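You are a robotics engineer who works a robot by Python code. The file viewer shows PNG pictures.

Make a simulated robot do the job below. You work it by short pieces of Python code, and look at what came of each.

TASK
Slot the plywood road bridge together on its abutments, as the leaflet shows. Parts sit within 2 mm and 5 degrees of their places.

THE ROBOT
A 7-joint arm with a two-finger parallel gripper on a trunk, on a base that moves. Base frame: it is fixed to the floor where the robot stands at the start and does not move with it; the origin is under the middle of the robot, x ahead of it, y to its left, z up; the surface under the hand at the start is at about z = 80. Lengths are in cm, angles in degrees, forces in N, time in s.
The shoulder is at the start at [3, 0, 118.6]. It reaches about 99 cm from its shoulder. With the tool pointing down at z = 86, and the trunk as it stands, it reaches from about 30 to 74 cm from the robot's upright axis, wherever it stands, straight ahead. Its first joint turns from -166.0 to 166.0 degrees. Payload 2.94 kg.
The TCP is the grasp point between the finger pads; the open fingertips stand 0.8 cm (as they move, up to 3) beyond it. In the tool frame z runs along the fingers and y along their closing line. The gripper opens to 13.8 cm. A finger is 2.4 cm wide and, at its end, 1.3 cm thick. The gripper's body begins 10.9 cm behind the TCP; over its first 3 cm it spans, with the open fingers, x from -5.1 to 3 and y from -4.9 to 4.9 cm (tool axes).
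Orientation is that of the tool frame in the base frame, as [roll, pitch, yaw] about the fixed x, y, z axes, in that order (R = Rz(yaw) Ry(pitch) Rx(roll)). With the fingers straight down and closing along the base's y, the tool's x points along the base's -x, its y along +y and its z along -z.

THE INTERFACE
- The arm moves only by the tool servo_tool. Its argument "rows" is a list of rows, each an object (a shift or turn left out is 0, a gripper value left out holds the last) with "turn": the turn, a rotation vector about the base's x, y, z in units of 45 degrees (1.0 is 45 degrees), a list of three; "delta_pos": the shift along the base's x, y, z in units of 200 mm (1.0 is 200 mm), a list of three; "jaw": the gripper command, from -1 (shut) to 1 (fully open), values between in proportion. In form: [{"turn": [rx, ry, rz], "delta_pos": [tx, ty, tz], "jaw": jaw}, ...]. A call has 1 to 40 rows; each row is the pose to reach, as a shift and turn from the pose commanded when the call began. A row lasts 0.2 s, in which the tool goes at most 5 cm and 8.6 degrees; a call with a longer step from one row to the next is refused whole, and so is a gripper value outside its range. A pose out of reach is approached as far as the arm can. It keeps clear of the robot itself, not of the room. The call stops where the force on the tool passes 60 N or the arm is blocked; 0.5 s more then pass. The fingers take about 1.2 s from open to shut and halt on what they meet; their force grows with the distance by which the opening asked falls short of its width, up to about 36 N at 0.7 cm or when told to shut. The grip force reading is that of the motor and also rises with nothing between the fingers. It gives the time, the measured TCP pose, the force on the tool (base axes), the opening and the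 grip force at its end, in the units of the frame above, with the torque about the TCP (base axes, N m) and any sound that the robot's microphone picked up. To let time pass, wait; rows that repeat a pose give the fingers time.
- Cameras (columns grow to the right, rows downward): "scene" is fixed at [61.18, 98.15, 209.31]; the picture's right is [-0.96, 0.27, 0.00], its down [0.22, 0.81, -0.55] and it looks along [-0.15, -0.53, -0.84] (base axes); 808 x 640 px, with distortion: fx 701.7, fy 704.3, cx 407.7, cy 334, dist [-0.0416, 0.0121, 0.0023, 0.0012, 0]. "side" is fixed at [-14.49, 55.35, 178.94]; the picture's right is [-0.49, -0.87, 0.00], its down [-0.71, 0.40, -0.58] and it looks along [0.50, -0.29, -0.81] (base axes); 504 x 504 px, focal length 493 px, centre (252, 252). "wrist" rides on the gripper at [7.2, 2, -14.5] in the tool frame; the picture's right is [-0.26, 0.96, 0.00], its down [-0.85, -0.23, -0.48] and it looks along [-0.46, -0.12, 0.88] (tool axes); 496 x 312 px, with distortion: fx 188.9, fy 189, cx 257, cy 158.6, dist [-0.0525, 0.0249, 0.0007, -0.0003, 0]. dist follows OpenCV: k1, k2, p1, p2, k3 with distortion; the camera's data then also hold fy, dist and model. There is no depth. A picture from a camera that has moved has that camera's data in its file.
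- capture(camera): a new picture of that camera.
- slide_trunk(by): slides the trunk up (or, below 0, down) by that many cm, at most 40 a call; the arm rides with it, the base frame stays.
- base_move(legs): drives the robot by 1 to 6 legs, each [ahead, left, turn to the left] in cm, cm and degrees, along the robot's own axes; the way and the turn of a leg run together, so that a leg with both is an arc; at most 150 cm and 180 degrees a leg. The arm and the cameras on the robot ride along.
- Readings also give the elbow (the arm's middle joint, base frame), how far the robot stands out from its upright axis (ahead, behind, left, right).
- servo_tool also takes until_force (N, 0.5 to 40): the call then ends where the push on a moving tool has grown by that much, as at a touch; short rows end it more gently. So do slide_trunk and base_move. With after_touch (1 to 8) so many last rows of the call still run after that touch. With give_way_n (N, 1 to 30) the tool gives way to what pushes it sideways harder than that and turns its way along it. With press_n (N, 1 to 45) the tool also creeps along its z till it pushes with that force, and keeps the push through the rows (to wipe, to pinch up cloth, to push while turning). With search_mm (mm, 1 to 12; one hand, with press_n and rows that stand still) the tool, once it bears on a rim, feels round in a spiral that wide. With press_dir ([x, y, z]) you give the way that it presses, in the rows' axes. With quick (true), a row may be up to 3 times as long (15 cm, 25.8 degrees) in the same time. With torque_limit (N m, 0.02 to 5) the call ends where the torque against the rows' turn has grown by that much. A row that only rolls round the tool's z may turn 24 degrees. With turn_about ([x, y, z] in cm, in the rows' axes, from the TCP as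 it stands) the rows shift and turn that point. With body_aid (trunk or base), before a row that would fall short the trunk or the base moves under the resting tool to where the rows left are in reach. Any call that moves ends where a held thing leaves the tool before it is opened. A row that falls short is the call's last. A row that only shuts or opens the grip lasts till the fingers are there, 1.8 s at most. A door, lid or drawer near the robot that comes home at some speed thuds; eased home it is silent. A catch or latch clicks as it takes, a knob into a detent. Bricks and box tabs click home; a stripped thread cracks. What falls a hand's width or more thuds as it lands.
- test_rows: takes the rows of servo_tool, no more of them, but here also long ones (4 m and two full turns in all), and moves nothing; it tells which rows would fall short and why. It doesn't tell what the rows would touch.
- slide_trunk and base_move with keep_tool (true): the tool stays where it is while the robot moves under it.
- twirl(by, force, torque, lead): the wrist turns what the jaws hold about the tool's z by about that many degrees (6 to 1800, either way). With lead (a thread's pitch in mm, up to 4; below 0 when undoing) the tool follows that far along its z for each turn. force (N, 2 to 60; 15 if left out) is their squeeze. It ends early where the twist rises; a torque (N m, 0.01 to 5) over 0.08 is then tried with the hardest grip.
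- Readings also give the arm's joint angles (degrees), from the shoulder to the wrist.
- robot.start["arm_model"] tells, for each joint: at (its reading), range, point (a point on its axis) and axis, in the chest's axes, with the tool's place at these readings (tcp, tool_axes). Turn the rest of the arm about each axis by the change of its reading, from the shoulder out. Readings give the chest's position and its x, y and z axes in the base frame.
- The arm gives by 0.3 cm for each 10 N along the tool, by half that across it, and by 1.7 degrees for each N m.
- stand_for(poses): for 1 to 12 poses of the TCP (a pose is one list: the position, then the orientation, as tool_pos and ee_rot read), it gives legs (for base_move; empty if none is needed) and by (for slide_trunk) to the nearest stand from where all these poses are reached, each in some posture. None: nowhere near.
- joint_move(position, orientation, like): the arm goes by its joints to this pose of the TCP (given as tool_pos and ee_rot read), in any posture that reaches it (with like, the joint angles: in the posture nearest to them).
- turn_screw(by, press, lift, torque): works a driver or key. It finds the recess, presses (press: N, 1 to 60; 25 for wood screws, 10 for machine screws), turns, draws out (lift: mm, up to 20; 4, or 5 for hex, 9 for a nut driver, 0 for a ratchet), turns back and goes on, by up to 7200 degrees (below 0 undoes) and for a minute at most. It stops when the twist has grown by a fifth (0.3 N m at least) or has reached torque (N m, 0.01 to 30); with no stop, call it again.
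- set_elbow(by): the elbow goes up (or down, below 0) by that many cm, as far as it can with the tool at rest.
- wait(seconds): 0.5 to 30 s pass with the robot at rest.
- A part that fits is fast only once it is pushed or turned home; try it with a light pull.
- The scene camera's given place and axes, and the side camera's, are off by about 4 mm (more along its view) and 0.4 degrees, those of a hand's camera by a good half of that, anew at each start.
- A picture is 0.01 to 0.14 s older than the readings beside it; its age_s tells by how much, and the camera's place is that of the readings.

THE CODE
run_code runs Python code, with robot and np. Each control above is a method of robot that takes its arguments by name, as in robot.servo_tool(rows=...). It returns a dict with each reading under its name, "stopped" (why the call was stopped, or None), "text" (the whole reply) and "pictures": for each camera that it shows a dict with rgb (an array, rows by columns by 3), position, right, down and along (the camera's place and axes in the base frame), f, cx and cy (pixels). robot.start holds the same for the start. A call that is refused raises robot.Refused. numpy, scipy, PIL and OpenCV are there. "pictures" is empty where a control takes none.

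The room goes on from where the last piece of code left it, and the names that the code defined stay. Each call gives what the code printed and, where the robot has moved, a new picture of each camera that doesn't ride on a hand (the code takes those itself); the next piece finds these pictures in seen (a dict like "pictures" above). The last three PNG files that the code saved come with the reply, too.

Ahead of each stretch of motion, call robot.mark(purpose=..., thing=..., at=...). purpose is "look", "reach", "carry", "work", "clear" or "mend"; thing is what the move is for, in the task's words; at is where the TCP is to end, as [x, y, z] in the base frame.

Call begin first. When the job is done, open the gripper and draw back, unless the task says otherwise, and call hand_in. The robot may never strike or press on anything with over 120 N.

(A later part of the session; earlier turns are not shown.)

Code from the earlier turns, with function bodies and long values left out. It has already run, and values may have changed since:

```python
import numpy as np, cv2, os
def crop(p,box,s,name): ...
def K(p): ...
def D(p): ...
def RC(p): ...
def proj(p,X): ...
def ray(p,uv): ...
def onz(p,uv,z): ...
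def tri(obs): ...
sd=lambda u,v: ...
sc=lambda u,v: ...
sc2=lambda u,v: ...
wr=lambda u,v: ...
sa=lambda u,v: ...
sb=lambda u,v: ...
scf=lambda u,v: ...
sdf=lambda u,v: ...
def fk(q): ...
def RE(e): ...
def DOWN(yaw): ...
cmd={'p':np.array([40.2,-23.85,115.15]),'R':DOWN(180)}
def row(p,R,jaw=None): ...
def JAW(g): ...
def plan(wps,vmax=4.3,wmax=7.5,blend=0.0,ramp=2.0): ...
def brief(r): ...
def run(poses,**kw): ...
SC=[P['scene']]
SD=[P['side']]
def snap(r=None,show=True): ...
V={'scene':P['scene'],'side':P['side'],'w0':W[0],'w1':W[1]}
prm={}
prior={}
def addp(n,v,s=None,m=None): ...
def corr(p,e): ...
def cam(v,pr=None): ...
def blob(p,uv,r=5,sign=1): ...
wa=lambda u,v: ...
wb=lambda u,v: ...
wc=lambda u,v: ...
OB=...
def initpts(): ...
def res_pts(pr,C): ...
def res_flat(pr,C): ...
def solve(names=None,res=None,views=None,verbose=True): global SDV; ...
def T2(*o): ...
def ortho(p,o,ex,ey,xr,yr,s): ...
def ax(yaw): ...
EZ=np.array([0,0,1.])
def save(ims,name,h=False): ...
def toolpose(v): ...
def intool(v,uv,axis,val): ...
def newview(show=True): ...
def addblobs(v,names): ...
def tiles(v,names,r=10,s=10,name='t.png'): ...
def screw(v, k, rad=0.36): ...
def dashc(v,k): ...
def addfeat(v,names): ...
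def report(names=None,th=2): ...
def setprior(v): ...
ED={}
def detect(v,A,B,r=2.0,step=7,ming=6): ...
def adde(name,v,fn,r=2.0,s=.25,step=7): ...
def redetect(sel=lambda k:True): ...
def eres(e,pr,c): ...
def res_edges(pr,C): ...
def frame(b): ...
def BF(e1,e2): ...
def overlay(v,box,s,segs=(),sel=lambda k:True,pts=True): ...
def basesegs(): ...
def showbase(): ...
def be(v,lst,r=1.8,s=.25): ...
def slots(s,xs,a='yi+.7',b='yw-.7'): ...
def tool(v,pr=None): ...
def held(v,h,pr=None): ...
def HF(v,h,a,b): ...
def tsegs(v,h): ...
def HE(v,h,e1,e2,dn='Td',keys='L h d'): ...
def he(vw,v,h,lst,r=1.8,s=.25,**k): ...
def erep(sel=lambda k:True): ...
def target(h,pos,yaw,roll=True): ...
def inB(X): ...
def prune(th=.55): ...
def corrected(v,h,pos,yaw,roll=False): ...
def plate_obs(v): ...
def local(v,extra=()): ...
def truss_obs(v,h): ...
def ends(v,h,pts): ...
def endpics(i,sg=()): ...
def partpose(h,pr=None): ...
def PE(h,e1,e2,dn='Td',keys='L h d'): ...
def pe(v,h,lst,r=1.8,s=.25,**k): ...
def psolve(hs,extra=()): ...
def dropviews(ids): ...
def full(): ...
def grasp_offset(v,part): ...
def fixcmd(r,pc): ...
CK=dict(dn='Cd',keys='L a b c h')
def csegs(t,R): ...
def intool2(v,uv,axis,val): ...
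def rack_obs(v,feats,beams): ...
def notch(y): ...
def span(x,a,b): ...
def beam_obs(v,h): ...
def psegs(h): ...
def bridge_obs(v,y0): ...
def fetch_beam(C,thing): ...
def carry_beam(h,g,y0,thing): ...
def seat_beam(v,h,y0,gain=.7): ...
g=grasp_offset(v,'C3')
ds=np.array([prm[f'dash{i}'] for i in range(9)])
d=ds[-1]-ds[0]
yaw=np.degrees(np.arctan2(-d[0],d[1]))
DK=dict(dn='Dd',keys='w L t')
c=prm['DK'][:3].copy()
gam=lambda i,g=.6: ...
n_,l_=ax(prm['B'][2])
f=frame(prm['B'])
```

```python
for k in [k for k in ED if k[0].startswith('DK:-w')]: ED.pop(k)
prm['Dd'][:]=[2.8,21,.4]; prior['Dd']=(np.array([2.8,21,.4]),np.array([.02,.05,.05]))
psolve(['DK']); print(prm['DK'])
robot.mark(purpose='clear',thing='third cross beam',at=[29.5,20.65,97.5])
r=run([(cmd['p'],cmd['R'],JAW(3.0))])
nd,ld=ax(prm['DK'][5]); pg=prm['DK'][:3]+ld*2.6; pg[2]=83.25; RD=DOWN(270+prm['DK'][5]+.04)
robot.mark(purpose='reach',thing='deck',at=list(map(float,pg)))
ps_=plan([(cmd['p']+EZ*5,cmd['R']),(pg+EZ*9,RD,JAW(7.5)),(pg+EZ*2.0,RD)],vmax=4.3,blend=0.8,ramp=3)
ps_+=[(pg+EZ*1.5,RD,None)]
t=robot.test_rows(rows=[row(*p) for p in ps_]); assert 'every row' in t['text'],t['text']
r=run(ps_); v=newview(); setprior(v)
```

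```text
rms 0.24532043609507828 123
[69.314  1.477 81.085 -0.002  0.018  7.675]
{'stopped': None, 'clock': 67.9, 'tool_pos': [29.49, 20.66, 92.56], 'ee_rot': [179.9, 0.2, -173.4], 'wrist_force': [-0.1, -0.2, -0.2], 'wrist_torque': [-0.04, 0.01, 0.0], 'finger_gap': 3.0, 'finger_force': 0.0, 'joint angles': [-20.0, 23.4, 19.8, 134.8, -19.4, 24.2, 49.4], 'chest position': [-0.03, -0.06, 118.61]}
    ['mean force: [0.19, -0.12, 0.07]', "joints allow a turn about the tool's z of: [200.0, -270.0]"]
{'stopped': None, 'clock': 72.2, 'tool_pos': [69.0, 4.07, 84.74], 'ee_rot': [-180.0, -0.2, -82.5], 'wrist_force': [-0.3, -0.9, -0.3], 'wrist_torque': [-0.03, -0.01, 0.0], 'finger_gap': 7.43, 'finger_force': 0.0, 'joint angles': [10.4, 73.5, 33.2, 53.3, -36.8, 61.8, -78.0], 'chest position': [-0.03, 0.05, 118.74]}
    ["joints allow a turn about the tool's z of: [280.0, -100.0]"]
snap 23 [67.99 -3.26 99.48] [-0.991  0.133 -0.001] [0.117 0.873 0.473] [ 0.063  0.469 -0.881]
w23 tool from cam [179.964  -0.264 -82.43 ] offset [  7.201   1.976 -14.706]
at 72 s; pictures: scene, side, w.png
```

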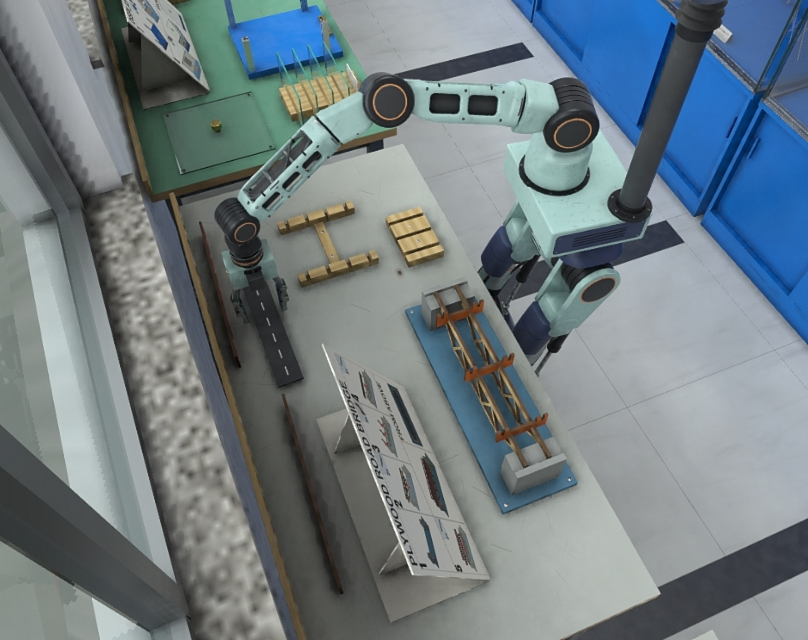

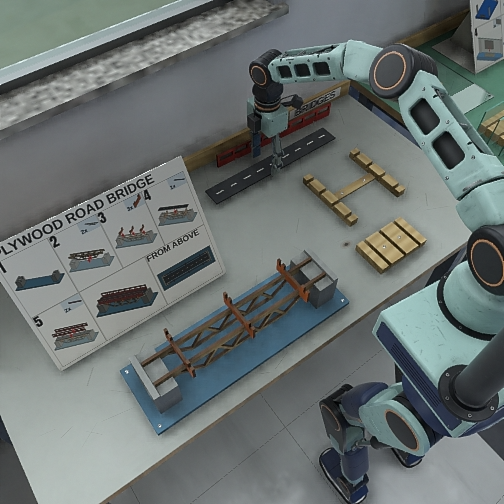

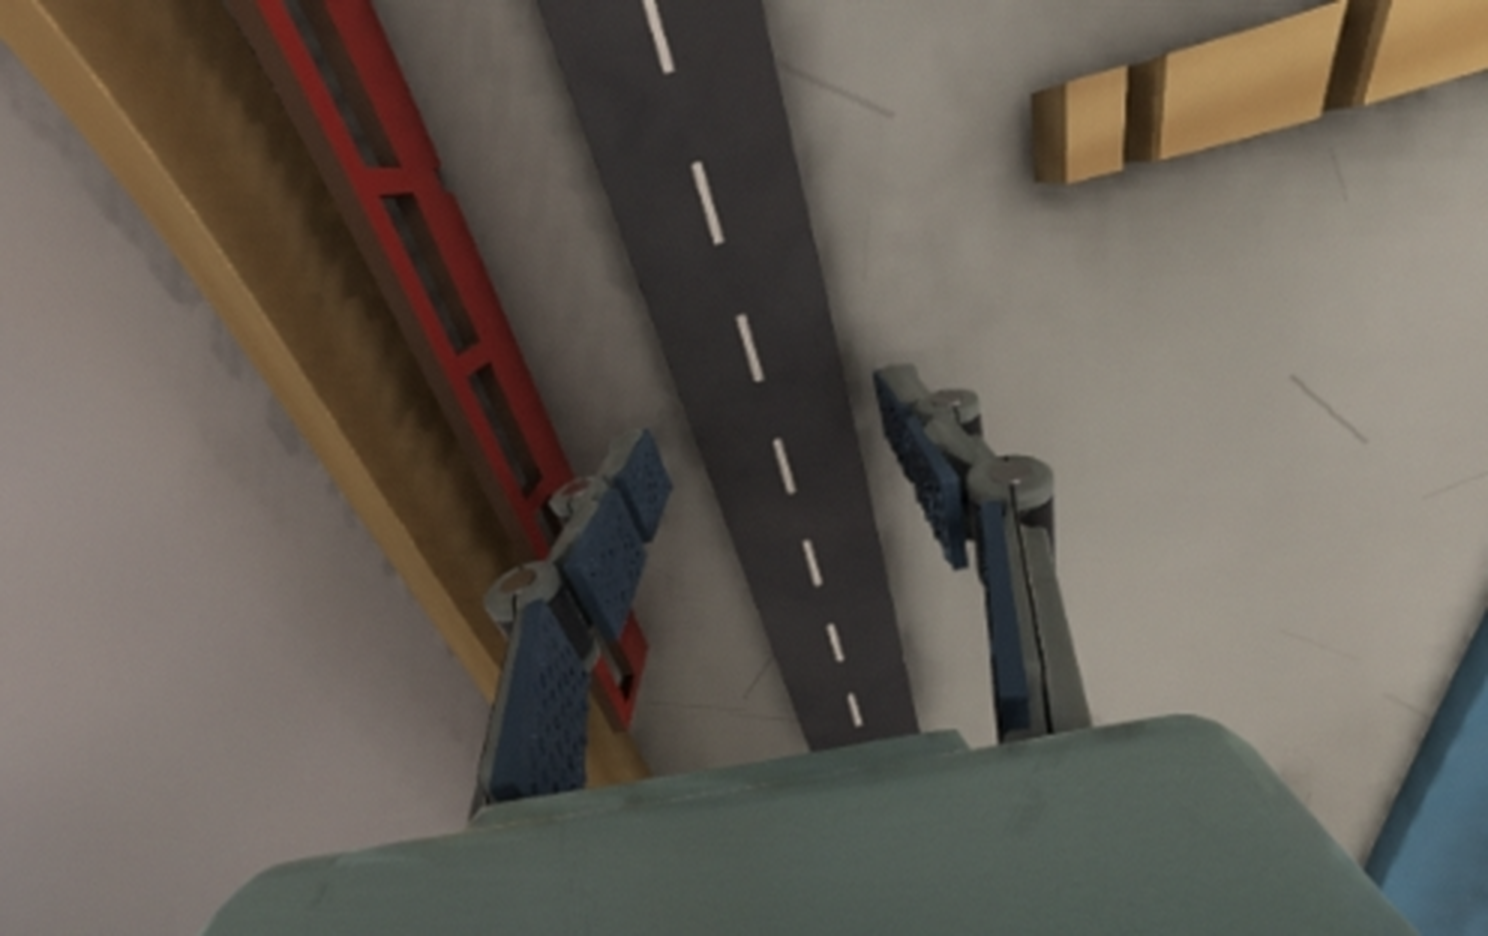

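```python
v='w23'
addfeat(v,[f'dash{i}' for i in range(3,9)])
pe(v,'DK',[('w,-8,0','w,18,0'),('-w,-8,0','-w,18,0')],2,**DK)
RK=dict(dn='Rd',keys='L h')
addp('Rd',[20,4.4],[.3,.3]); addp('R1',[78.12,-4.7,84.4,0,0,4.9],[1,1,.2,.03,.05,1]); addp('R2',[66.8,46.5,84.4,0,0,4.55],[1,1,.2,.03,.05,1])
def r1obs(r):
    pe('w23','R1',[('.3,-2,0','.3,9,0'),('-.3,-3,-h','-.3,-1,-h'),('-.3,1,-h','-.3,9,-h'),('-.3,L,-1','-.3,L,-4')],r,**RK)
    pe('w9','R1',[('-.3,-19.5,-h','-.3,-15,-h'),('-.3,-13,-h','-.3,-1,-h'),('-.3,1,-h','-.3,11,-h'),('.3,-12,0','.3,10,0'),('-.3,-L,-1,','-.3,-L,-4')],r,**RK)
    pe('w1','R1',[('-.3,-19.5,-h','-.3,-15,-h'),('-.3,-13,-h','-.3,-1,-h'),('-.3,1,-h','-.3,13,-h')],r,**RK)
    pe('side','R1',[('-.3,-13,-h','-.3,-1,-h'),('-.3,1,-h','-.3,13,-h'),('.3,L,-1','.3,L,-4')],r,**RK)
r1obs(2.5); psolve(['R1'],['Rd']); r1obs(1.5)
full(); prune(); full()
for k in ['B','wrist','DK','Dd','R1','Rd','stain']: print(k,prm[k],SDV[k])
erep(lambda k:k[0][:2]=='R1' or k[1]=='w23')
print(grasp_offset(v,'DK'),tool(v)[0],cmd['p'])
print('tips',intool2(v,np.array([648,428])/3,1,-3.72),intool2(v,np.array([674,486])/3,1,-3.72))
t,R=partpose('R1')
save([gam(ortho(cam(vv),t-R[:,0]*.3,R[:,1],EZ,(-22,22),(-5.5,1.5),34)) for vv in ['w1','w2','w9','w23','side']],'a.png')
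```

```text
rms 1.2168045929148166 136
rms 0.34399017944963406 1863
rms 0.3402812068288846 1862
B [27.915 34.544  6.605] [0.019 0.02  0.031]
wrist [ 0.025 -0.252 -0.178  0.083 -0.233  0.161] [0.016 0.029 0.044 0.044 0.033 0.029]
DK [69.295  1.454 81.136 -0.002  0.011  7.668] [0.025 0.028 0.041 0.028 0.099 0.06 ]
Dd [ 2.808 20.998  0.4  ] [0.01  0.019 0.05 ]
R1 [78.166 -4.741 84.626 -0.003  0.004  4.909] [0.043 0.039 0.057 0.03  0.05  0.073]
Rd [19.982  4.578] [0.034 0.023]
stain [36.978 -0.55  79.984] [0.026 0.027 0.051]
('DK:w,-8,0|w,18,0', 'w23') 31 0.02 0.08
('DK:-w,-8,0|-w,18,0', 'w23') 32 0.02 0.12
('R1:.3,-2,0|.3,9,0', 'w23') 21 -0.03 0.09
('R1:-.3,-3,-h|-.3,-1,-h', 'w23') 4 0.06 0.04
('R1:-.3,1,-h|-.3,9,-h', 'w23') 12 0.06 0.03
('R1:-.3,L,-1|-.3,L,-4', 'w23') 3 0.03 0.06
('R1:-.3,-19.5,-h|-.3,-15,-h', 'w9') 8 -0.04 0.06
('R1:-.3,-13,-h|-.3,-1,-h', 'w9') 13 -0.01 0.04
('R1:-.3,1,-h|-.3,11,-h', 'w9') 7 0.02 0.05
('R1:.3,-12,0|.3,10,0', 'w9') 14 0.0 0.05
('R1:-.3,-L,-1,|-.3,-L,-4', 'w9') 5 -0.0 0.07
('R1:-.3,-19.5,-h|-.3,-15,-h', 'w1') 5 0.0 0.01
('R1:-.3,-13,-h|-.3,-1,-h', 'w1') 10 -0.04 0.02
('R1:-.3,1,-h|-.3,13,-h', 'w1') 7 -0.05 0.02
('R1:-.3,-13,-h|-.3,-1,-h', 'side') 5 -0.02 0.05
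('R1:-.3,1,-h|-.3,13,-h', 'side') 5 0.01 0.03
('R1:.3,L,-1|.3,L,-4', 'side') 1 -0.1 0.0
[-0.104 -2.593 -3.73   0.241  0.021  0.1  ] [69.054  4.053 84.855] [68.966  4.053 84.75 ]
tips [ 1.253 -3.72   2.455] [-1.168 -3.72   2.724]
at 72 s; pictures: a.png
```

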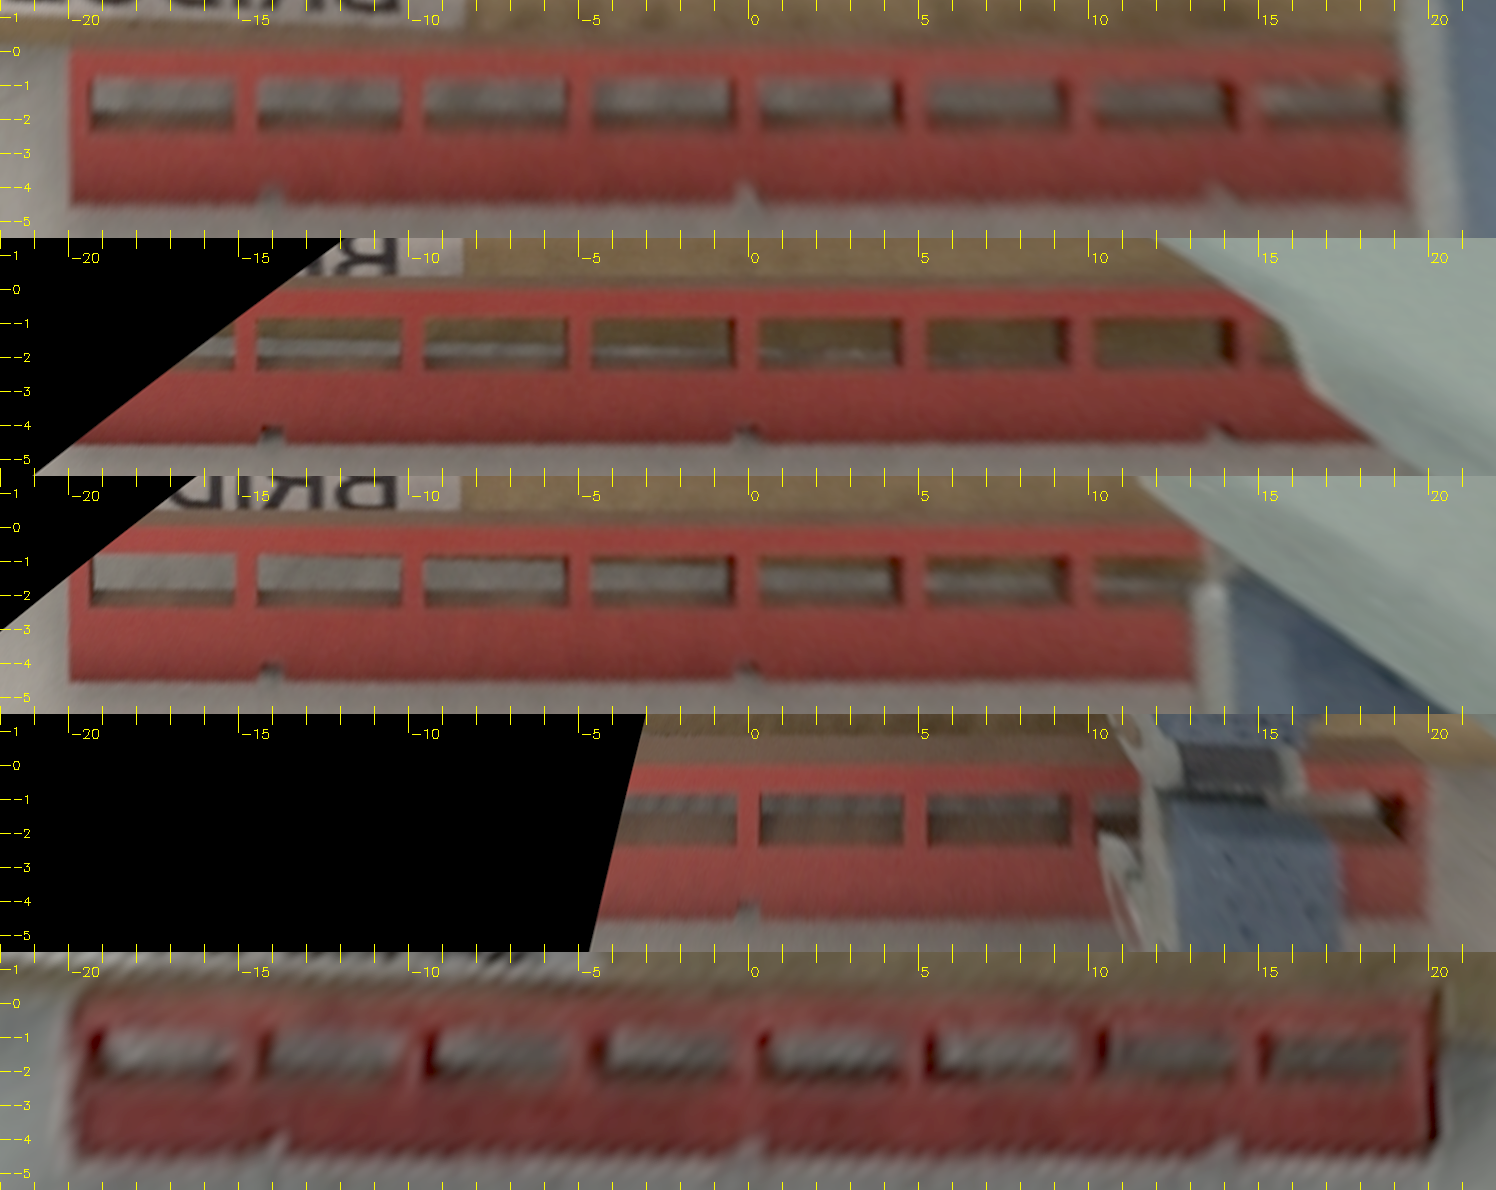

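```python
pg=cmd['p']-nd*.08; pg[2]=83.17
r=run([(pg+EZ*z,RD,None) for z in [1.15,.7,.3,0]],until_force=3); fixcmd(r,pg)
if not r['stopped']:
    r=run([(cmd['p'],cmd['R'],JAW(4.9))])
v=newview(); setprior(v)
```

```text
{'stopped': None, 'clock': 73.3, 'tool_pos': [69.03, 4.11, 83.2], 'ee_rot': [-180.0, -0.2, -82.5], 'wrist_force': [0.4, 0.5, 0.4], 'wrist_torque': [-0.01, -0.01, 0.02], 'finger_gap': 7.43, 'finger_force': 0.0, 'joint angles': [10.3, 74.9, 32.7, 53.0, -37.0, 60.6, -78.0], 'chest position': [-0.01, 0.05, 118.74]}
    ["joints allow a turn about the tool's z of: [280.0, -100.0]"]
{'stopped': None, 'clock': 74.5, 'tool_pos': [68.96, 4.09, 83.38], 'ee_rot': [-180.0, -0.2, -82.5], 'wrist_force': [-0.4, 0.0, 0.4], 'wrist_torque': [-0.01, 0.0, 0.0], 'finger_gap': 5.6, 'finger_force': 30.8, 'joint angles': [10.2, 75.0, 32.7, 52.8, -37.0, 60.8, -78.0], 'chest position': [-0.02, 0.05, 118.74]}
    ['mean force: [-0.07, 0.02, 0.23]', "joints allow a turn about the tool's z of: [280.0, -100.0]"]
snap 24 [68.06 -3.15 97.93] [-0.991  0.133 -0.   ] [0.117 0.874 0.472] [ 0.063  0.468 -0.882]
w24 tool from cam [179.914  -0.35  -82.435] offset [  7.147   1.867 -14.504]
at 75 s; pictures: scene, side, w.png
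```

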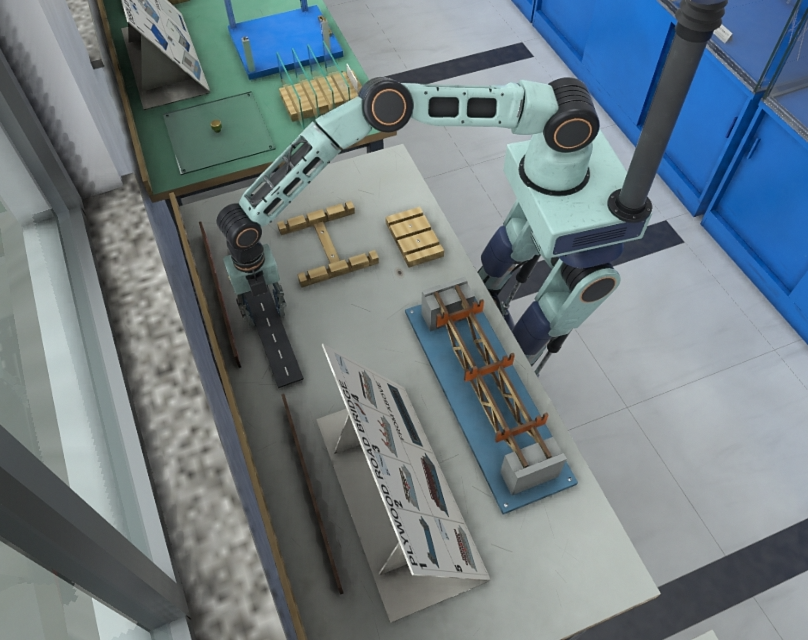

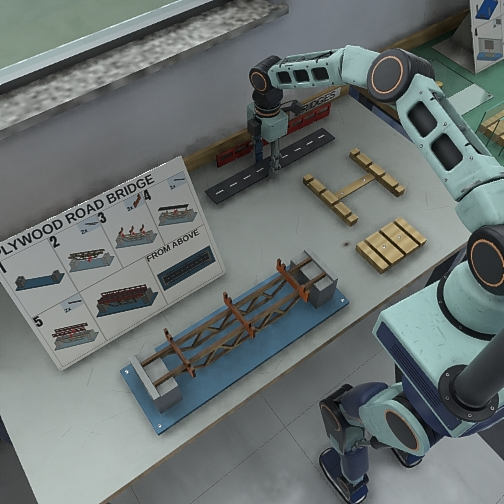

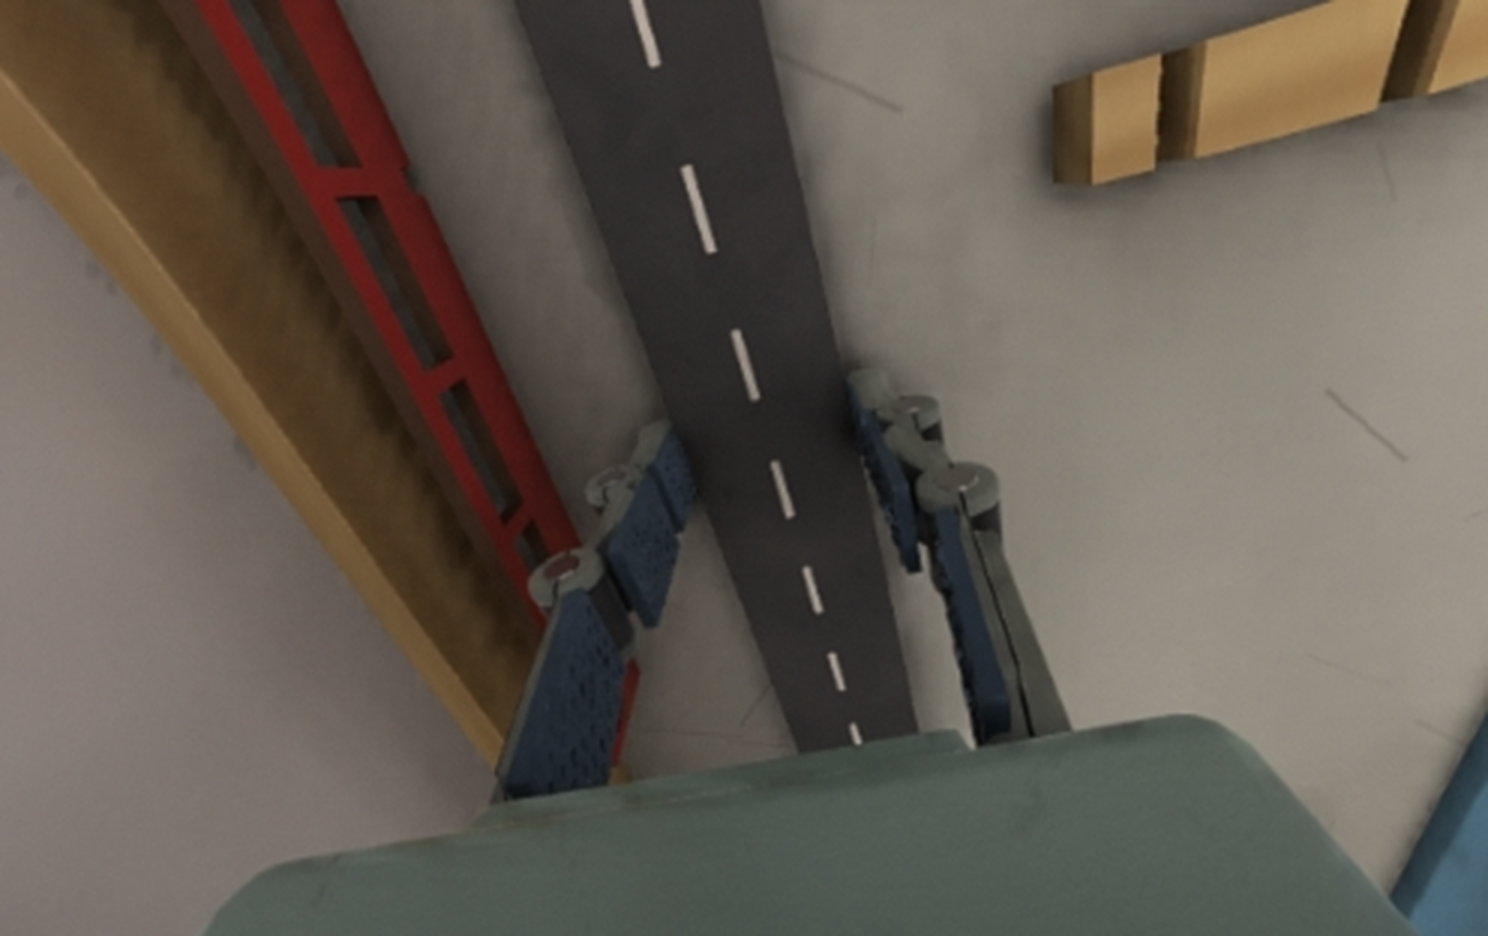

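```python
def dashc2(v,X,n,l):
    p=cam(v); gx=np.linspace(-.7,.7,57); gy=np.linspace(-1.9,1.9,153)
    XX=X+gx[None,:,None]*n+gy[:,None,None]*l
    uv=(proj(p,XX.reshape(-1,3))-.5).reshape(153,57,2).astype('f4')
    im=cv2.remap(p['rgb'],uv[...,0],uv[...,1],cv2.INTER_CUBIC).astype(float).mean(2)
    bg=np.percentile(im,30); pk=np.percentile(im,97); w=np.clip((im-bg)/(pk-bg)-.25,0,.45)
    return proj(p,(XX*w[...,None]).sum((0,1))/w.sum())[0]
def dash_obs(vw,posefn,ids):
    OB[:]=[o for o in OB if not(o[1]==vw and not isinstance(o[0],str))]
    for i in ids:
        def fn(pr,i=i):
            t,R=posefn(pr); return t+R@np.array([0,(i-4)*4.5,.03])
        t,R=posefn(prm); OB.append((fn,vw,dashc2(vw,fn(prm),R[:,0],R[:,1]),.15))
def deck_obs(v,h):
    dash_obs(v,lambda pr:held(v,h,pr),range(3,8))
    he(v,v,h,[('w,-8,0','w,-1.5,0'),('-w,-8,0','-w,-1.5,0'),('w,5,0','w,12,0'),('-w,6,0','-w,12,0')],1.5,**DK)
v='w24'
pe(v,'R1',[('.3,-2,0','.3,9,0'),('-.3,1,-h','-.3,9,-h')],1.5,**RK); local(v)
g=grasp_offset(v,'DK'); print(g)
addp('HD',[0,g[1],g[2],g[3],g[4],0],[.03,.06,.08,.3,.3,.15]); deck_obs(v,'HD'); local(v,['HD']); print(prm['HD'])
OB[:]=[o for o in OB if o[1]!=v]; dropviews([24])
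f=frame(prm['B']); n_,l_=ax(prm['B'][2])
pt,Rt=target('HD',f(-.03,.02,90.9),prm['B'][2]); print(pt,Rt.as_euler('xyz',degrees=True))
robot.mark(purpose='carry',thing='deck',at=list(map(float,pt)))
ph=pt+np.array([-.1,-.05,0])
ps_=plan([(cmd['p']+EZ*5,cmd['R']),([43,7,98],Rt),(ph-l_*3+EZ*5.5,Rt),(ph+EZ*3.9,Rt),(ph+EZ*3.1,Rt)],vmax=4.0,blend=0.9,ramp=3.5)
ps_+=[(ph+EZ*2.7,Rt,None),(ph+EZ*2.4,Rt,None)]
t=robot.test_rows(rows=[row(*p) for p in ps_]); assert 'every row' in t['text'],t['text']
r=run(ps_); v=newview(); setprior(v)
```

```text
rms 0.2514822261822459 38
[-0.039 -2.663 -2.204  0.288 -0.06   0.128]
rms 0.4568593783044542 93
[-0.002 -2.537 -2.139  0.326  0.012  0.118]
[27.597 37.094 93.025] [-179.988   -0.326  -83.513]
{'stopped': None, 'clock': 79.3, 'tool_pos': [27.6, 37.04, 95.56], 'ee_rot': [-180.0, -0.3, -83.4], 'wrist_force': [-0.8, 0.4, -1.9], 'wrist_torque': [0.0, 0.02, 0.0], 'finger_gap': 5.6, 'finger_force': 30.7, 'joint angles': [-23.9, 36.2, 40.8, 113.2, -34.4, 43.6, -11.3], 'chest position': [-0.01, 0.06, 118.78]}
    ["joints allow a turn about the tool's z of: [260.0, -180.0]"]
snap 25 [ 26.6   29.87 110.11] [-0.989  0.15  -0.004] [0.131 0.873 0.469] [ 0.074  0.463 -0.883]
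w25 tool from cam [-179.939   -0.581  -83.44 ] offset [  7.156   1.797 -14.48 ]
at 79 s; pictures: scene, side, w.png
```

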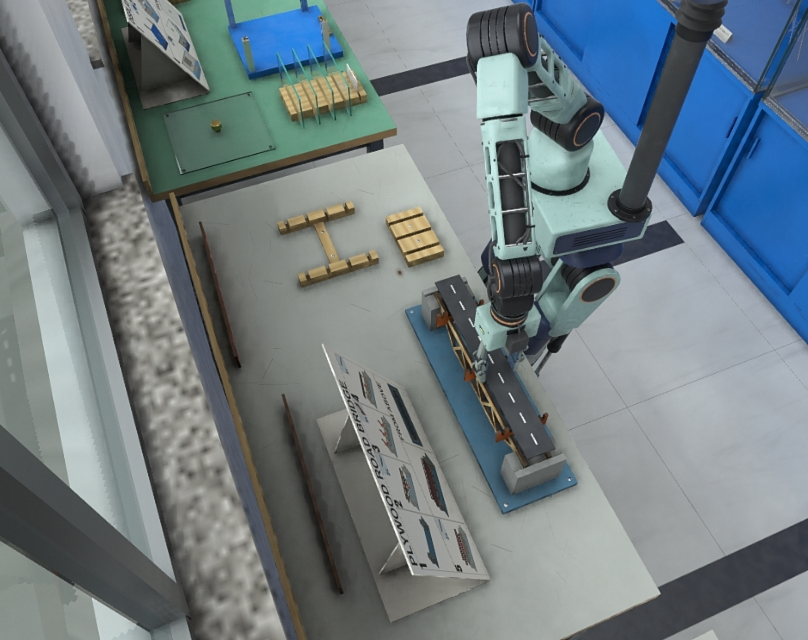

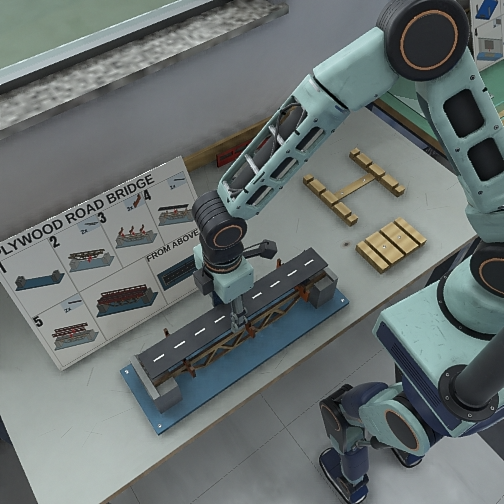

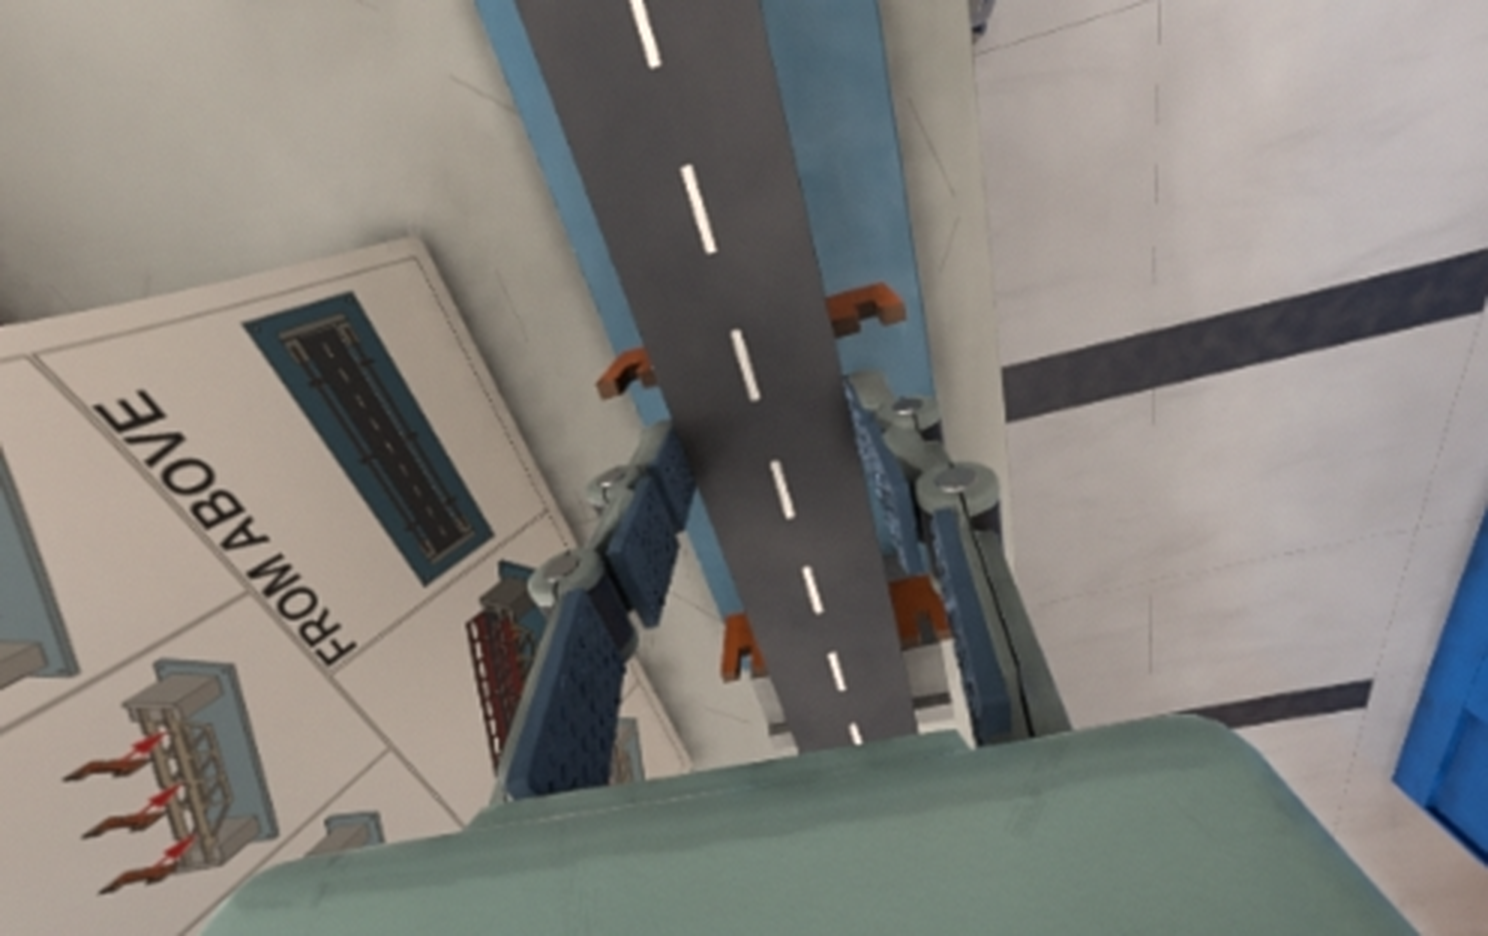

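```python
for h,x,y in [('Q1',-.03,14.03),('Q2',-.05,.02),('Q3',0,-13.98)]: addp(h,[*f(x,y,90.51),0,0,prm['B'][2]-90+.2],[.05,.05,.04,.1,1,.4])
def post_obs(v,h,sides='+-'):
    L=[]
    for s in sides: L+=[(f'.3,{s}L,-2',f'.3,{s}L,1.2'),(f'.2,{s}L,h',f'-.2,{s}L,h'),(f'-.3,{s}(L-.1),h',f'-.3,{s}(c+.1),h'),(f'.3,{s}(L-.2),-2.4',f'.3,{s}(L-1),-2.4')]
    pe(v,h,L,1.5,**CK)
post_obs('w18','Q1'); post_obs('w21','Q2')
for vv,h in [('w18','Q1'),('w21','Q2')]: pe(vv,h,[('.3,-1.2,-2.4','.3,.8,-2.4'),('-.3,-1.5,0','-.3,.2,0')],1.5,**CK)
def deck_view(v,h='HD'):
    i=int(v[1:]); V[f'scene{i}']=SC[i];V[f'side{i}']=SD[i]
    deck_obs(v,h); post_obs(v,'Q2'); post_obs(v,'Q1','+')
    pe(v,'Q1',[('.3,-c+.06,.3','.3,-c+.01,1.2'),('.3,-b-.06,.3','.3,-b-.01,1.2')],1.3,.5,**CK)
    be(v,[('pw,-8,pz','pw,1,pz'),('-pw,-7,pz','-pw,1,pz')],1.5)
    dash_obs(f'side{i}',lambda pr:held(v,h,pr),[0,1,2,6,7,8]); dash_obs(f'scene{i}',lambda pr:held(v,h,pr),[0,1,5,6,7,8])
    local(v); prune(); local(v)
deck_view('w25')
full(); prune(); full()
for k in ['B','wrist','HD','Cd']: print(k,prm[k],SDV[k])
for k in ['Q1','Q2','Q3','P1','P2']: print(k,inB(prm[k][:3]),prm[k][3:])
ends('w25','HD',[(0,14,-.4),(0,0,-.4),(0,-14,-.4)])
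erep(lambda k:k[1]=='w25'); report(['w25'])
def dsegs(t,R):
    c=[(2.8,21,0),(-2.8,21,0),(-2.8,-21,0),(2.8,-21,0)]
    return [(t+R@np.array(c[i]),t+R@np.array(c[(i+1)%4])) for i in range(4)]
sg=sum([csegs(*partpose(h)) for h in ['Q1','Q2','Q3']],[])
save([overlay('w25',(185,80,335,250),8,sg)],'a.png')
V['scene23']=SC[23];V['side23']=SD[23]
save([overlay('scene23',(425,285,495,340),12,sg),overlay('side23',(262,252,322,307),12,sg)],'b.png',True)
```

```text
rms 0.7258940387557367 103
rms 0.725894038323454 103
rms 0.3565969302627636 2003
rms 0.3565969301288823 2003
B [27.926 34.537  6.598] [0.017 0.017 0.03 ]
wrist [ 0.024 -0.273 -0.137  0.097 -0.225  0.156] [0.016 0.026 0.034 0.043 0.033 0.027]
HD [-0.009 -2.536 -2.164  0.266  0.02   0.069] [0.01  0.018 0.037 0.077 0.287 0.042]
Cd [5.204 2.856 3.706 4.529 1.381] [0.011 0.015 0.066 0.016 0.017]
Q1 [-0.042 14.045 90.543] [  0.018   0.017 -83.216]
Q2 [-0.106  0.027 90.502] [ -0.01    0.253 -83.359]
Q3 [ -0.008 -13.972  90.51 ] [  0.      0.    -83.195]
P1 [ 2.366  0.047 89.834] [-0.01   0.006  6.567]
P2 [-2.43  -0.037 89.849] [0.002 0.    6.596]
pts [-0.028 14.029 92.9  ] [-0.009  0.029 92.95 ] [  0.009 -13.971  92.999] 
 tool [27.628 37.104 95.493] [-179.987   -0.467  -83.396] cmd [27.497 37.044 95.425] [-179.988   -0.326  -83.513]
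('HD:w,-8,0|w,-1.5,0', 'w25') 12 0.07 0.06
('HD:-w,-8,0|-w,-1.5,0', 'w25') 13 0.08 0.1
('HD:w,5,0|w,12,0', 'w25') 7 0.05 0.14
('HD:-w,6,0|-w,12,0', 'w25') 6 -0.12 0.1
('Q2:.3,+L,-2|.3,+L,1.2', 'w25') 0 nan nan
('Q2:.2,+L,h|-.2,+L,h', 'w25') 0 nan nan
('Q2:-.3,+(L-.1),h|-.3,+(c+.1),h', 'w25') 1 0.14 0.0
('Q2:.3,+(L-.2),-2.4|.3,+(L-1),-2.4', 'w25') 1 0.05 0.0
('Q2:.3,-L,-2|.3,-L,1.2', 'w25') 0 nan nan
('Q2:.2,-L,h|-.2,-L,h', 'w25') 0 nan nan
('Q2:-.3,-(L-.1),h|-.3,-(c+.1),h', 'w25') 1 0.04 0.0
('Q2:.3,-(L-.2),-2.4|.3,-(L-1),-2.4', 'w25') 1 -0.01 0.0
('Q1:.3,+L,-2|.3,+L,1.2', 'w25') 0 nan nan
('Q1:.2,+L,h|-.2,+L,h', 'w25') 0 nan nan
('Q1:-.3,+(L-.1),h|-.3,+(c+.1),h', 'w25') 1 -0.1 0.0
('Q1:.3,+(L-.2),-2.4|.3,+(L-1),-2.4', 'w25') 1 -0.25 0.0
('Q1:.3,-c+.06,.3|.3,-c+.01,1.2', 'w25') 0 nan nan
('Q1:.3,-b-.06,.3|.3,-b-.01,1.2', 'w25') 1 0.01 0.0
('B:pw,-8,pz|pw,1,pz', 'w25') 9 -0.02 0.12
('B:-pw,-7,pz|-pw,1,pz', 'w25') 9 0.01 0.12
w25 [ 0.135  0.002 -0.     0.098 -0.088  0.002] [0.022 0.025 0.025 0.044 0.041 0.038]
   scr3 w12 [-0.348 -0.548]
   <function dash_obs.<locals>.fn at 0x7f1303c1dda0> w25 [-0.067 -0.4  ]
at 79 s; pictures: a.png, b.png
```

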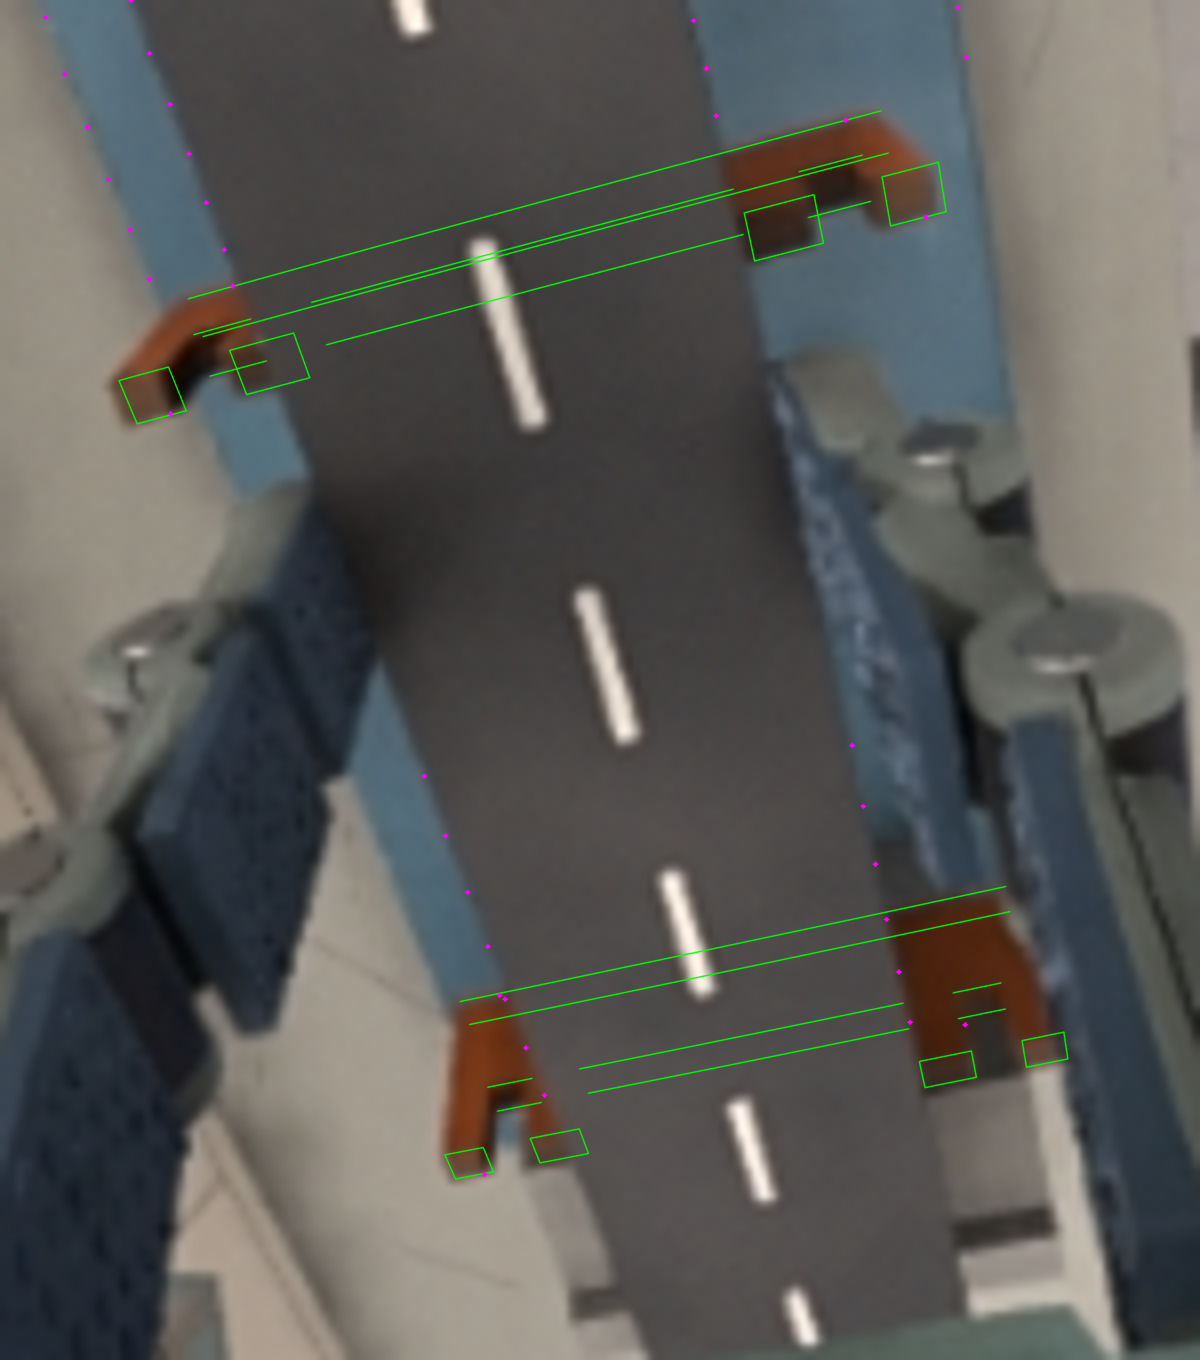

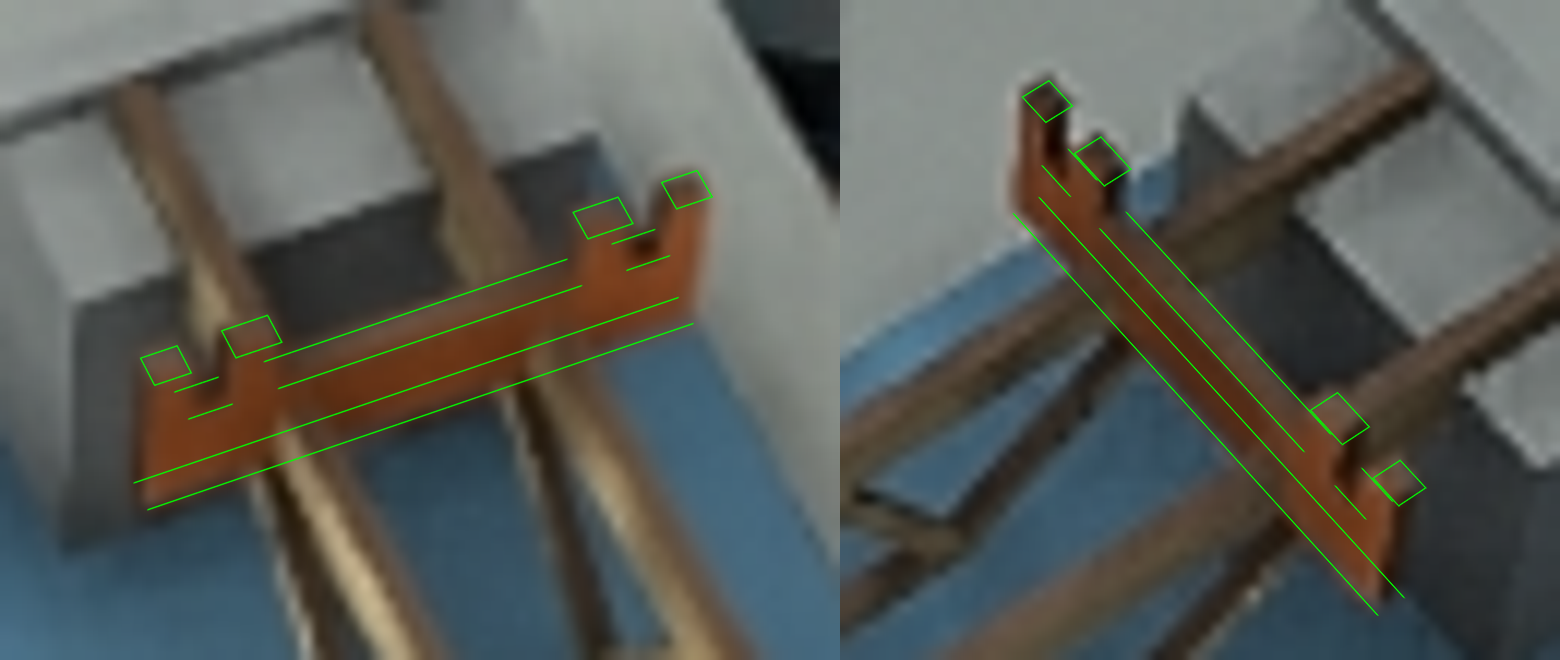

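```python
redetect(lambda k:k[0][0]=='Q')
for h in ['Q1','Q2','Q3']:
    pe('scene23',h,[('.3,L,-2','.3,L,1'),('-.3,-L,-2','-.3,-L,1')],1.5,**CK)
full()
for k in ['Q1','Q2','Q3','P1','P2']: print(k,inB(prm[k][:3]),prm[k][3:])
ends('w25','HD',[(0,14,-.4),(0,0,-.4),(0,-14,-.4)])
erep(lambda k:k[0][0]=='Q')
```

```text
rms 0.3878554652893619 2037
Q1 [-0.012 14.061 90.543] [ -0.013  -0.514 -83.155]
Q2 [-0.066  0.023 90.524] [  0.082  -0.083 -83.409]
Q3 [  0.025 -13.987  90.51 ] [  0.001  -0.046 -83.189]
P1 [ 2.367  0.052 89.839] [-0.014 -0.006  6.575]
P2 [-2.416 -0.016 89.866] [-0.    -0.001  6.621]
pts [-0.049 14.034 92.901] [-0.027  0.034 92.949] [ -0.006 -13.966  92.997] 
 tool [27.599 37.101 95.512] [-179.984   -0.465  -83.381] cmd [27.497 37.044 95.425] [-179.988   -0.326  -83.513]
('Q1:.3,+L,-2|.3,+L,1.2', 'w18') 3 0.02 0.06
('Q1:.2,+L,h|-.2,+L,h', 'w18') 1 -0.05 0.0
('Q1:-.3,+(L-.1),h|-.3,+(c+.1),h', 'w18') 1 0.1 0.0
('Q1:.3,+(L-.2),-2.4|.3,+(L-1),-2.4', 'w18') 1 0.03 0.0
('Q1:.3,-L,-2|.3,-L,1.2', 'w18') 3 0.03 0.06
('Q1:.2,-L,h|-.2,-L,h', 'w18') 1 -0.05 0.0
('Q1:-.3,-(L-.1),h|-.3,-(c+.1),h', 'w18') 1 0.1 0.0
('Q1:.3,-(L-.2),-2.4|.3,-(L-1),-2.4', 'w18') 1 0.0 0.0
('Q2:.3,+L,-2|.3,+L,1.2', 'w21') 3 -0.02 0.01
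('Q2:.2,+L,h|-.2,+L,h', 'w21') 1 -0.26 0.0
('Q2:-.3,+(L-.1),h|-.3,+(c+.1),h', 'w21') 1 -0.22 0.0
('Q2:.3,+(L-.2),-2.4|.3,+(L-1),-2.4', 'w21') 1 -0.38 0.0
('Q2:.3,-L,-2|.3,-L,1.2', 'w21') 3 0.39 0.07
('Q2:.2,-L,h|-.2,-L,h', 'w21') 1 0.2 0.0
('Q2:-.3,-(L-.1),h|-.3,-(c+.1),h', 'w21') 1 -0.07 0.0
('Q2:.3,-(L-.2),-2.4|.3,-(L-1),-2.4', 'w21') 1 -0.31 0.0
('Q1:.3,-1.2,-2.4|.3,.8,-2.4', 'w18') 3 -0.07 0.02
('Q1:-.3,-1.5,0|-.3,.2,0', 'w18') 2 0.04 0.02
('Q2:.3,-1.2,-2.4|.3,.8,-2.4', 'w21') 3 -0.06 0.09
('Q2:-.3,-1.5,0|-.3,.2,0', 'w21') 2 0.01 0.01
('Q2:.3,+L,-2|.3,+L,1.2', 'w25') 2 -0.25 0.01
('Q2:.2,+L,h|-.2,+L,h', 'w25') 0 nan nan
('Q2:-.3,+(L-.1),h|-.3,+(c+.1),h', 'w25') 1 0.0 0.0
('Q2:.3,+(L-.2),-2.4|.3,+(L-1),-2.4', 'w25') 1 -0.12 0.0
('Q2:.3,-L,-2|.3,-L,1.2', 'w25') 1 -0.61 0.0
('Q2:.2,-L,h|-.2,-L,h', 'w25') 1 -0.52 0.0
('Q2:-.3,-(L-.1),h|-.3,-(c+.1),h', 'w25') 1 -0.07 0.0
('Q2:.3,-(L-.2),-2.4|.3,-(L-1),-2.4', 'w25') 1 0.08 0.0
('Q1:.3,+L,-2|.3,+L,1.2', 'w25') 2 0.04 0.03
('Q1:.2,+L,h|-.2,+L,h', 'w25') 1 -0.03 0.0
('Q1:-.3,+(L-.1),h|-.3,+(c+.1),h', 'w25') 1 -0.01 0.0
('Q1:.3,+(L-.2),-2.4|.3,+(L-1),-2.4', 'w25') 1 -0.26 0.0
('Q1:.3,-c+.06,.3|.3,-c+.01,1.2', 'w25') 1 -0.37 0.0
('Q1:.3,-b-.06,.3|.3,-b-.01,1.2', 'w25') 1 0.05 0.0
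('Q1:.3,L,-2|.3,L,1', 'scene23') 1 -0.09 0.0
('Q1:-.3,-L,-2|-.3,-L,1', 'scene23') 1 0.32 0.0
('Q2:.3,L,-2|.3,L,1', 'scene23') 1 0.15 0.0
('Q2:-.3,-L,-2|-.3,-L,1', 'scene23') 1 0.38 0.0
('Q3:.3,L,-2|.3,L,1', 'scene23') 1 0.07 0.0
('Q3:-.3,-L,-2|-.3,-L,1', 'scene23') 1 0.07 0.0
at 79 s; pictures: none, as the robot has not moved
```

```python
n_,l_=ax(prm['B'][2])
pc=cmd['p']+n_*.035; Rc=cmd['R']; zc=pc[2]
r=run([(pc-EZ*z,Rc,None) for z in np.arange(.25,3.3,.25)],until_force=6); fixcmd(r,pc)
v=newview(); setprior(v)
for k in [k for k in ED if k[0][0]=='Q' and k[1] in('w18','w21')]: ED.pop(k)
psolve(['Q1','Q2','Q3'])
addp('HD2',prm['HD'],[.03,.06,.1,1,1,.3]); deck_view(v,'HD2'); local(v,['HD2']); print(prm['HD2'])
ends(v,'HD2',[(0,14,-.4),(0,0,-.4),(0,-14,-.4)])
```

```text
{'stopped': "stopped in row 9: the force on the tool changed by as much as was asked; the commanded pose now lies on the row's line, as far along as the tool got", 'clock': 81.6, 'tool_pos': [27.5, 37.14, 93.91], 'ee_rot': [-180.0, -0.7, -83.4], 'wrist_force': [0.5, -0.2, 1.0], 'wrist_torque': [0.05, -0.01, -0.01], 'finger_gap': 5.59, 'finger_force': 31.6, 'joint angles': [-25.6, 38.0, 38.9, 113.1, -36.0, 42.2, -9.9], 'chest position': [-0.02, 0.05, 118.77]}
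    ["joints allow a turn about the tool's z of: [260.0, -180.0]", "stopped in row 9: the force on the tool changed by as much as was asked; the commanded pose now lies on the row's line, as far along as the tool got"]
snap 26 [ 26.34  29.95 108.41] [-0.989  0.149 -0.004] [0.131 0.876 0.465] [ 0.073  0.459 -0.885]
w26 tool from cam [179.997  -0.86  -83.404] offset [  7.226   1.979 -14.393]
rms 0.365554277234191 39
rms 2.0975365519555775 115
rms 2.1712927886139326 98
rms 0.5772893760312795 104
[-0.009 -2.517 -2.032 -2.059  0.988  0.013]
pts [-0.084 14.051 90.753] [-0.083  0.068 91.451] [ -0.081 -13.915  92.149] 
 tool [27.547 37.145 93.848] [-179.981   -0.8    -83.423] cmd [27.532 37.048 93.91 ] [-179.988   -0.326  -83.513]
at 82 s; pictures: scene, side, w.png
```

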